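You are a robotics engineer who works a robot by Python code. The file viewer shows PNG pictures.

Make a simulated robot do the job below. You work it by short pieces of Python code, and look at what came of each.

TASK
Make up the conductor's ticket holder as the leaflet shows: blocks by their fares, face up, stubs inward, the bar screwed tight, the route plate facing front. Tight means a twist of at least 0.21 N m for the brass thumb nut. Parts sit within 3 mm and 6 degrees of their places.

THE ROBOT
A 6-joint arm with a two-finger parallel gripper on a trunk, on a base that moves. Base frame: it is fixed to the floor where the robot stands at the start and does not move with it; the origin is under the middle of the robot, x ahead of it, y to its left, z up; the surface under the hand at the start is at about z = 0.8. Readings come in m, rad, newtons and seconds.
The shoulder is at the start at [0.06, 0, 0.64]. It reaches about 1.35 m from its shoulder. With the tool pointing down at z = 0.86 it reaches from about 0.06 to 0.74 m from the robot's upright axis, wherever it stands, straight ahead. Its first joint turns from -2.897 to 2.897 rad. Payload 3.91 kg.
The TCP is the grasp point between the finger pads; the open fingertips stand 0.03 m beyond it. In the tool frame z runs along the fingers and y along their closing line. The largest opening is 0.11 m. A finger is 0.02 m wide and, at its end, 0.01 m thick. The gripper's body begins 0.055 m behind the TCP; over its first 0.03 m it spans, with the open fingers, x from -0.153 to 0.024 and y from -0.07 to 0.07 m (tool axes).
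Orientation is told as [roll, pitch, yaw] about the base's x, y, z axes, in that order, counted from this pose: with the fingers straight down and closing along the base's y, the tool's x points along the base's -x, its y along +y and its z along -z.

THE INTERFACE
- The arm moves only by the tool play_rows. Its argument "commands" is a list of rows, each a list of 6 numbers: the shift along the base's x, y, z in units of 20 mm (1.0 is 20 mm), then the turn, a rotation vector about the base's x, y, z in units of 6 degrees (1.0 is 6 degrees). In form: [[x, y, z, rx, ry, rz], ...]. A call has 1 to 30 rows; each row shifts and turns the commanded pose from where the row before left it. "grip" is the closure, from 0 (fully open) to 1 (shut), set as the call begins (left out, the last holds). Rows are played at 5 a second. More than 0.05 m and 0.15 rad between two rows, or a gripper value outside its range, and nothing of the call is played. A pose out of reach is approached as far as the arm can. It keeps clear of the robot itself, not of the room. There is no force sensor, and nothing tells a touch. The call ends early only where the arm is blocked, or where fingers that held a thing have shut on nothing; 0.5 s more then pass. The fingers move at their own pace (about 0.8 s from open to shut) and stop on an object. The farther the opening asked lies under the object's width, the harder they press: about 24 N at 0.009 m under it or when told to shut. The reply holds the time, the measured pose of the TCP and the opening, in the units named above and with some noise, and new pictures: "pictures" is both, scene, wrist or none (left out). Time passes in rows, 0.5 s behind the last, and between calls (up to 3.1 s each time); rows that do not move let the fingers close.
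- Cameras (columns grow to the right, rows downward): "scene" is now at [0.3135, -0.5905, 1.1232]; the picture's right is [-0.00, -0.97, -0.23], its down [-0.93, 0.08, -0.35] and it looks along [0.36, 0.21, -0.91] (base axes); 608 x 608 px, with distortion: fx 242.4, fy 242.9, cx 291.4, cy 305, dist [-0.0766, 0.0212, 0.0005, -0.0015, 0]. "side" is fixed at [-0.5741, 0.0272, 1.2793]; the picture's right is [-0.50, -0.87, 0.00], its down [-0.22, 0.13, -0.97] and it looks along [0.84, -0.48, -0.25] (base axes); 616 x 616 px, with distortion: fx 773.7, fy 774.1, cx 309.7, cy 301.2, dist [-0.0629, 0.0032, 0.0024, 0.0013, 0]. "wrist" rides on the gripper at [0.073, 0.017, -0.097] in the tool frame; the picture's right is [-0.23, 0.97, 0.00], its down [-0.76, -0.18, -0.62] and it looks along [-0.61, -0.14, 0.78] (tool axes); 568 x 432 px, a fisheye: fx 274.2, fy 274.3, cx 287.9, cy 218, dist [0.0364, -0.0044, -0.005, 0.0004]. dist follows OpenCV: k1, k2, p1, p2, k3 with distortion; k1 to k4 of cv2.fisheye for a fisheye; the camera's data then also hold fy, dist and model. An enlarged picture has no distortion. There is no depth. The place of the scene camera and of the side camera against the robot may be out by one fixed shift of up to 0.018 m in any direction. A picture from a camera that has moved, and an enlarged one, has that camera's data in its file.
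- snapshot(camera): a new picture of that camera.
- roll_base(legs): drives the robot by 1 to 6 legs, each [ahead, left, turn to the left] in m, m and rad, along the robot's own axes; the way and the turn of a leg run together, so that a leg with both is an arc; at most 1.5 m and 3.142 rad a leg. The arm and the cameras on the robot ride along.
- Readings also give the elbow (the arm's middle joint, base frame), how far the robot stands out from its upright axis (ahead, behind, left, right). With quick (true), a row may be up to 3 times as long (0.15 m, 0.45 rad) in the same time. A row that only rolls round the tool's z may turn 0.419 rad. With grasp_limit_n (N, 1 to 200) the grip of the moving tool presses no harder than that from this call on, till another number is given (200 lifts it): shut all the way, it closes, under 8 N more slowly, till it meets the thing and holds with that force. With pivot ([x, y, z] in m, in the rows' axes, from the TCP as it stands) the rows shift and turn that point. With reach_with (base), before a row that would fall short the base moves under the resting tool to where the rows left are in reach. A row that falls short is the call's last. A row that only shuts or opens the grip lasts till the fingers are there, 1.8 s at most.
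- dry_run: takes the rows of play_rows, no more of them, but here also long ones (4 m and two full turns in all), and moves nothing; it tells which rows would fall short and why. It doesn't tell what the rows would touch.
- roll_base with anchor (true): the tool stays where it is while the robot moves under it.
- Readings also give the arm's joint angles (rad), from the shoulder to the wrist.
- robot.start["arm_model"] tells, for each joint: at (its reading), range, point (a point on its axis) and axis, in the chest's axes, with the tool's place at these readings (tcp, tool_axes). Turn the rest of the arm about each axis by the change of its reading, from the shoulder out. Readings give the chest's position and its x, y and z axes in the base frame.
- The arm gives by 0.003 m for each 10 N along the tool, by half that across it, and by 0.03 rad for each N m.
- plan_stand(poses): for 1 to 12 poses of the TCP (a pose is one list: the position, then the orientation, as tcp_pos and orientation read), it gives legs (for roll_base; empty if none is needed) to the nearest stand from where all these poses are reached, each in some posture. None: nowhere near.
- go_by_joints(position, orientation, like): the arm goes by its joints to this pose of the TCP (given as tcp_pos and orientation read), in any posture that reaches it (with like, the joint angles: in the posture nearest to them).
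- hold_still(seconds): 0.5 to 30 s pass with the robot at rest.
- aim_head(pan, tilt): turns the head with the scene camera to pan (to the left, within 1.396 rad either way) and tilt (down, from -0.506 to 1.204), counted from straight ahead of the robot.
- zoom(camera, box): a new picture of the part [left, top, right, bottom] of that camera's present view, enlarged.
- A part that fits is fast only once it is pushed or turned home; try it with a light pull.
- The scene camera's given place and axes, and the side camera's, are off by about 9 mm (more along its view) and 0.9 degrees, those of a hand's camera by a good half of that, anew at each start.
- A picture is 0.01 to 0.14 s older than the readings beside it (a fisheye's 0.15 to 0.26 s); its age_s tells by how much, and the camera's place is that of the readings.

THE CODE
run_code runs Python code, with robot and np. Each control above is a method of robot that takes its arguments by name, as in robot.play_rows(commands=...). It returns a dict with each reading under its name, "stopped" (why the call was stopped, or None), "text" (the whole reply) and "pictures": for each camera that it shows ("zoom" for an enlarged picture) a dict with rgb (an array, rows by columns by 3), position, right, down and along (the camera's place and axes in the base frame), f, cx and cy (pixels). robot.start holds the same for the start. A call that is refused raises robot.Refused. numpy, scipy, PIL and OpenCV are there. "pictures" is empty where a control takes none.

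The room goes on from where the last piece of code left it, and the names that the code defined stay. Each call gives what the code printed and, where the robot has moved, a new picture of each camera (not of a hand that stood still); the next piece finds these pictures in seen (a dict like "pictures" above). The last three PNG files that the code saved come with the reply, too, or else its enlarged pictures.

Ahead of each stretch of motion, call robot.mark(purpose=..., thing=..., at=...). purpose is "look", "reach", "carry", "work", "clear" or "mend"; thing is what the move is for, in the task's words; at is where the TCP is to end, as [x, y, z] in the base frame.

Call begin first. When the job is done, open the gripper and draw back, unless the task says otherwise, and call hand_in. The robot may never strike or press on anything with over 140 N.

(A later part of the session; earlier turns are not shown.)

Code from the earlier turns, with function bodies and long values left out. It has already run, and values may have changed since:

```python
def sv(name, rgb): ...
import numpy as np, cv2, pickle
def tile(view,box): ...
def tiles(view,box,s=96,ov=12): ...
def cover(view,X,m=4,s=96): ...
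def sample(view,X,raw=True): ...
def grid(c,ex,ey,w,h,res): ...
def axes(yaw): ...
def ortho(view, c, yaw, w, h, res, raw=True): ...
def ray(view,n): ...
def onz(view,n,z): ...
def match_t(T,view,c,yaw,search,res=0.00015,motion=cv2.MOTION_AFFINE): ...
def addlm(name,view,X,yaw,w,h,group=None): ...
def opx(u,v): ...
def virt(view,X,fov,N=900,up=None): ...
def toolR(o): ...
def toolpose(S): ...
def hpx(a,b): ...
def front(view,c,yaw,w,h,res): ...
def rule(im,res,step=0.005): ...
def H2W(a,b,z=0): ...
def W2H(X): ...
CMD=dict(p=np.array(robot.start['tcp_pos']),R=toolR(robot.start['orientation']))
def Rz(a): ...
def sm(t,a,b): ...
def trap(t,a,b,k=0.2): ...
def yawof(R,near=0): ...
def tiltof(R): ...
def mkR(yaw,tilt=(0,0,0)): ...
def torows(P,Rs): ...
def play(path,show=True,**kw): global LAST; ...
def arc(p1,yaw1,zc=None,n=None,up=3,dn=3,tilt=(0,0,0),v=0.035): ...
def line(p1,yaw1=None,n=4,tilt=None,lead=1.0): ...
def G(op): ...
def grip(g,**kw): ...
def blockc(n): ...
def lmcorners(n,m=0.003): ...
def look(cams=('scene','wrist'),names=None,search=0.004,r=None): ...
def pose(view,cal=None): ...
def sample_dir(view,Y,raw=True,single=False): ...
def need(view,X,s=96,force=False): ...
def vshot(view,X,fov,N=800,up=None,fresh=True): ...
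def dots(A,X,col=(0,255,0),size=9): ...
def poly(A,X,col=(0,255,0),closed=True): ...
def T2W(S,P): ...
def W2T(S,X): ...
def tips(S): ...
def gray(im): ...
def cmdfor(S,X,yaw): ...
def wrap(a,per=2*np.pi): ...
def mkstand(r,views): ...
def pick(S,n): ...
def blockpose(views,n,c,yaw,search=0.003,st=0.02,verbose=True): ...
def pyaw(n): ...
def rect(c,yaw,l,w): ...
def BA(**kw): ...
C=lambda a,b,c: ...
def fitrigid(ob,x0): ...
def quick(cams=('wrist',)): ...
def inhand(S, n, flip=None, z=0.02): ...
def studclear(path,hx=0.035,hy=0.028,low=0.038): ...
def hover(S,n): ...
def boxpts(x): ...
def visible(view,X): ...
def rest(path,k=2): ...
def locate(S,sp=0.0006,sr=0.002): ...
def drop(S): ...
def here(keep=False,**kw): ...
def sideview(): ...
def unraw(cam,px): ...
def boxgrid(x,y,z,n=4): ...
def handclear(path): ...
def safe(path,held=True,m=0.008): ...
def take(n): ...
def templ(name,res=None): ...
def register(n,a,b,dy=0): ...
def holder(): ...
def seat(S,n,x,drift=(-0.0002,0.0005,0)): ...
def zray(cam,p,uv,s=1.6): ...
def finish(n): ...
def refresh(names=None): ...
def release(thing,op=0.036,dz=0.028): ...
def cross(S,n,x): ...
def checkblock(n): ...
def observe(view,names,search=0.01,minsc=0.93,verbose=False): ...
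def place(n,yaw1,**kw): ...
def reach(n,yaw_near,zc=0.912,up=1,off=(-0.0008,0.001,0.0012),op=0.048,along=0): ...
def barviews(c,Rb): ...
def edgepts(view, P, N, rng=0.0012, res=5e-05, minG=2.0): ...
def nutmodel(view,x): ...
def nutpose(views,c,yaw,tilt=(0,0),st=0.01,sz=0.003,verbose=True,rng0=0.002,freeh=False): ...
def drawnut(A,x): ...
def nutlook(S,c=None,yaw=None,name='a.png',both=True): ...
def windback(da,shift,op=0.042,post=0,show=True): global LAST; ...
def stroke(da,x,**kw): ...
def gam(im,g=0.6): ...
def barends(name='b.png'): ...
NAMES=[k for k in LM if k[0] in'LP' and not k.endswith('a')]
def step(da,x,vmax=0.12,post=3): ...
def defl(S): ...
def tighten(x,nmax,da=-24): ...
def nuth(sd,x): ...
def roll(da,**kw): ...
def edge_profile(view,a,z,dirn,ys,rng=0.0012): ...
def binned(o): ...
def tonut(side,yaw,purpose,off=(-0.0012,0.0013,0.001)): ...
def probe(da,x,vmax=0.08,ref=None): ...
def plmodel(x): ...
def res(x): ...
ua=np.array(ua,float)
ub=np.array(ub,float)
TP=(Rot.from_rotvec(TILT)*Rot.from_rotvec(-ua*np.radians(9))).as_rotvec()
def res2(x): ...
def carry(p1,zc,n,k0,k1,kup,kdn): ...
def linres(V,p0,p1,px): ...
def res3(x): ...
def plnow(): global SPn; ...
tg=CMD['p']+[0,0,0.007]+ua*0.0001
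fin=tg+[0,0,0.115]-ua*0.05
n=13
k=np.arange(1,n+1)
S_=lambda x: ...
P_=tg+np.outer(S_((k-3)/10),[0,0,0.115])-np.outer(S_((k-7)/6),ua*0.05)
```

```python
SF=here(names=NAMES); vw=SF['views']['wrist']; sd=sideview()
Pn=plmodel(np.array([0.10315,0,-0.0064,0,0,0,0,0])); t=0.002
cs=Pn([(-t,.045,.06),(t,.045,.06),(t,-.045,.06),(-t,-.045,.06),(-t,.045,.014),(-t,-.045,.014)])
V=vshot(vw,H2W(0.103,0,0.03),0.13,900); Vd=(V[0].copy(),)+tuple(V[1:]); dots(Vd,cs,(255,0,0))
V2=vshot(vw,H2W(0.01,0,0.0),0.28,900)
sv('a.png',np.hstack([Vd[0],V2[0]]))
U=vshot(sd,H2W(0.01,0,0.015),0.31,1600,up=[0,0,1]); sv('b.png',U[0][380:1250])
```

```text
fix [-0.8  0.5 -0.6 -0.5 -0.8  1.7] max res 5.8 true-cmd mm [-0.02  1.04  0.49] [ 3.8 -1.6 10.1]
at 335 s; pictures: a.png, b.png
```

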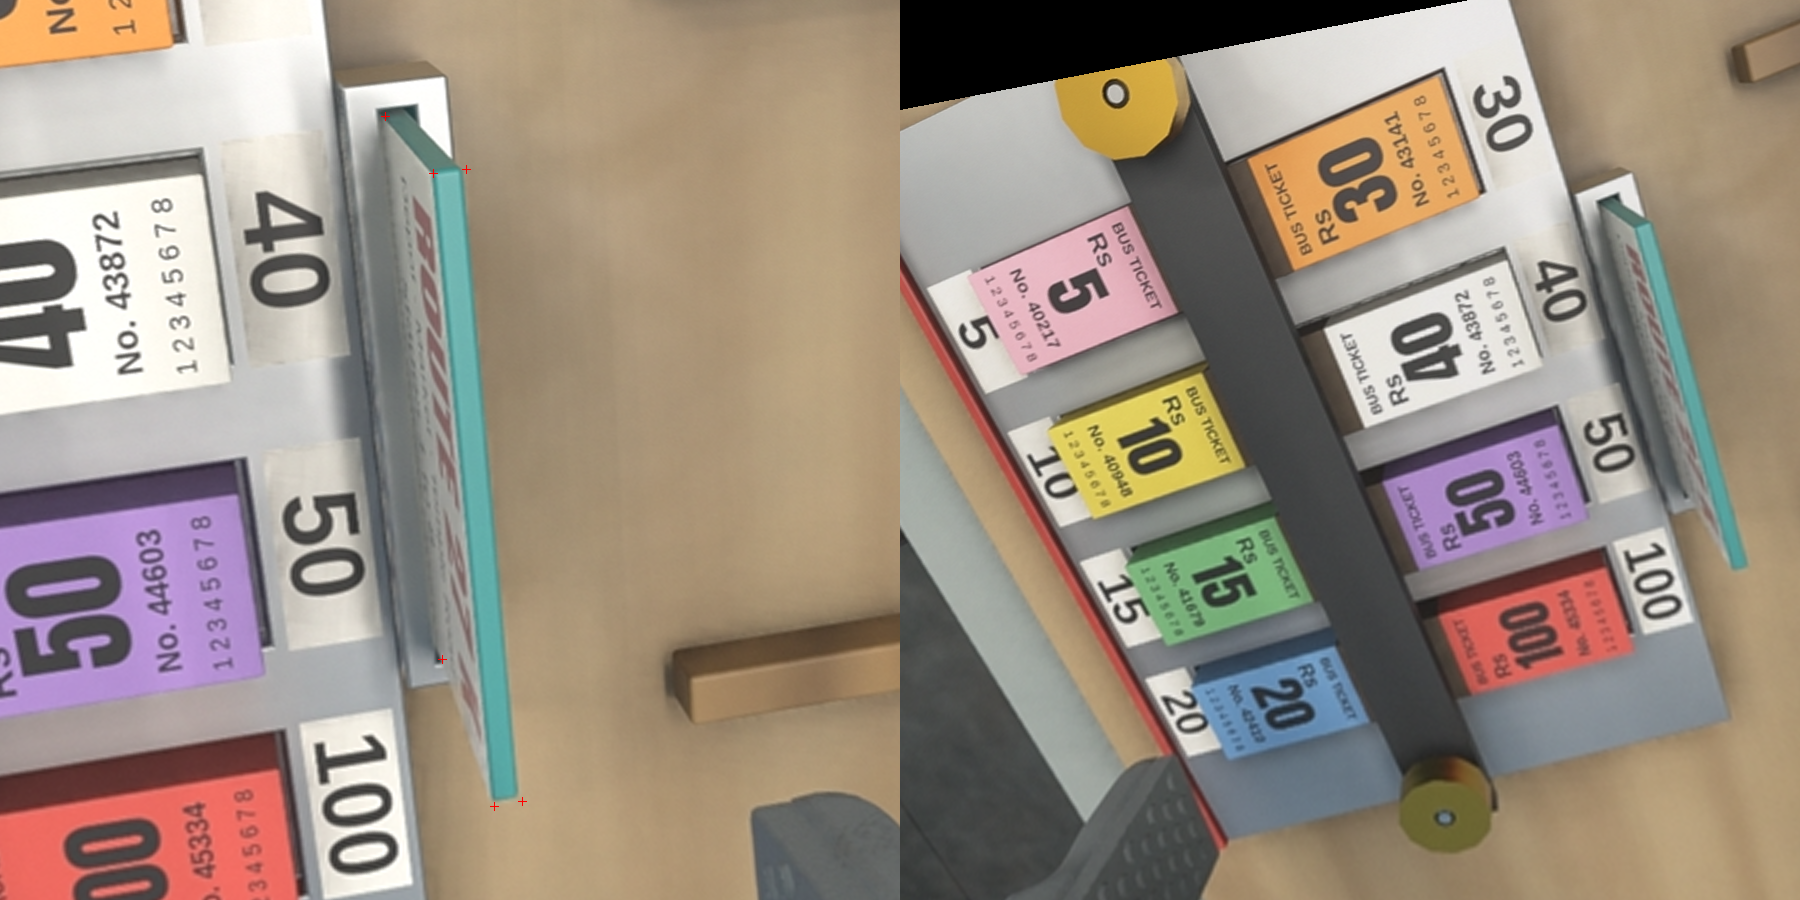

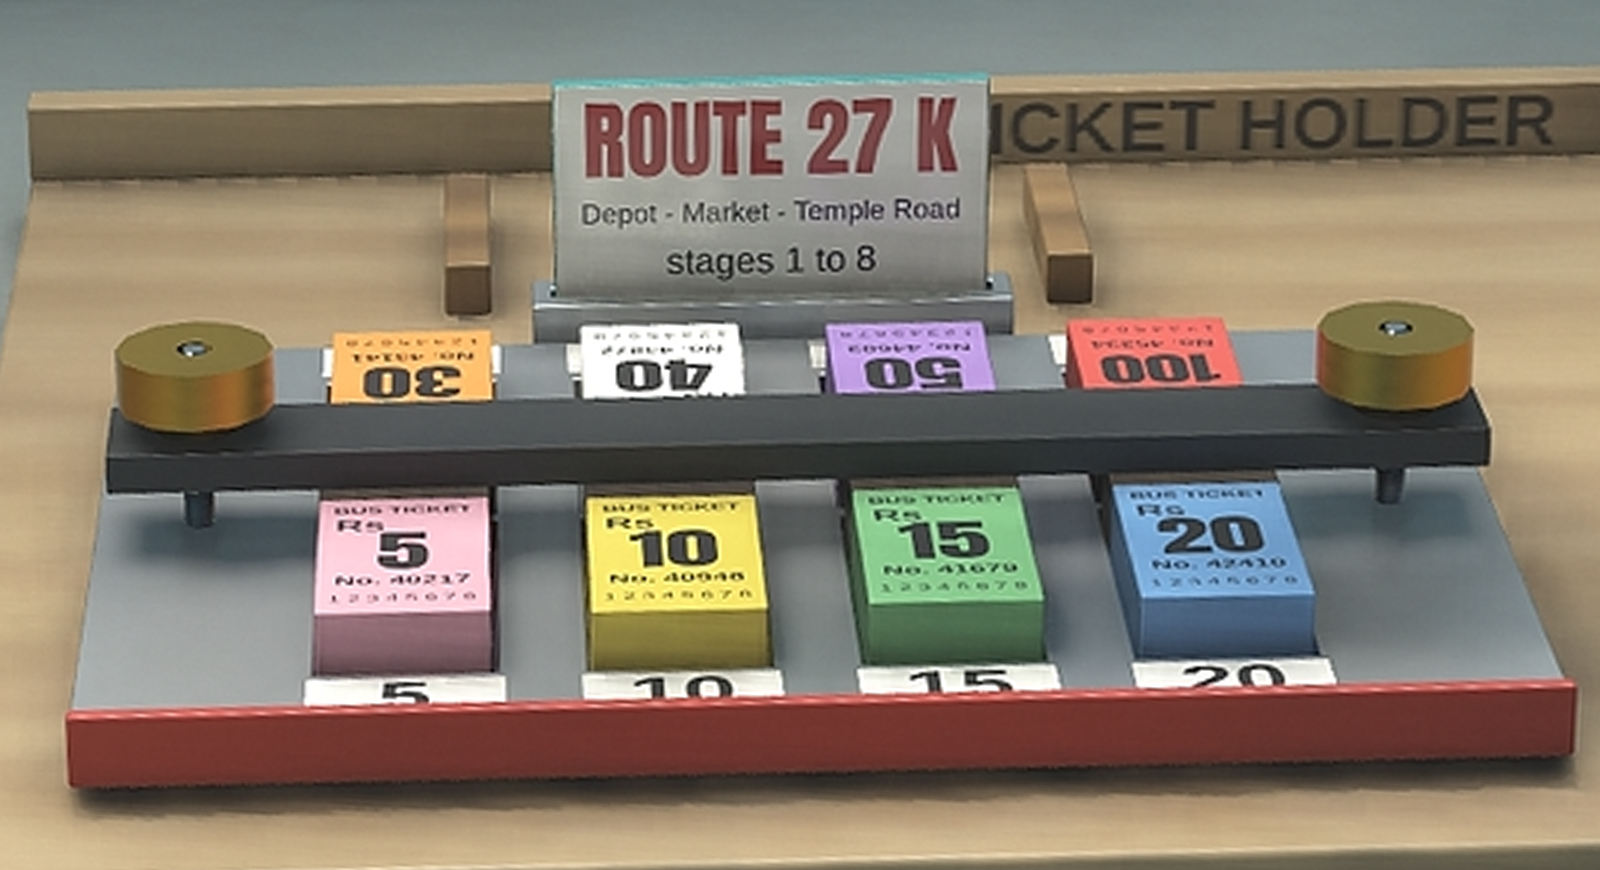

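Request:
hand_in()

```text
Handed in.
```

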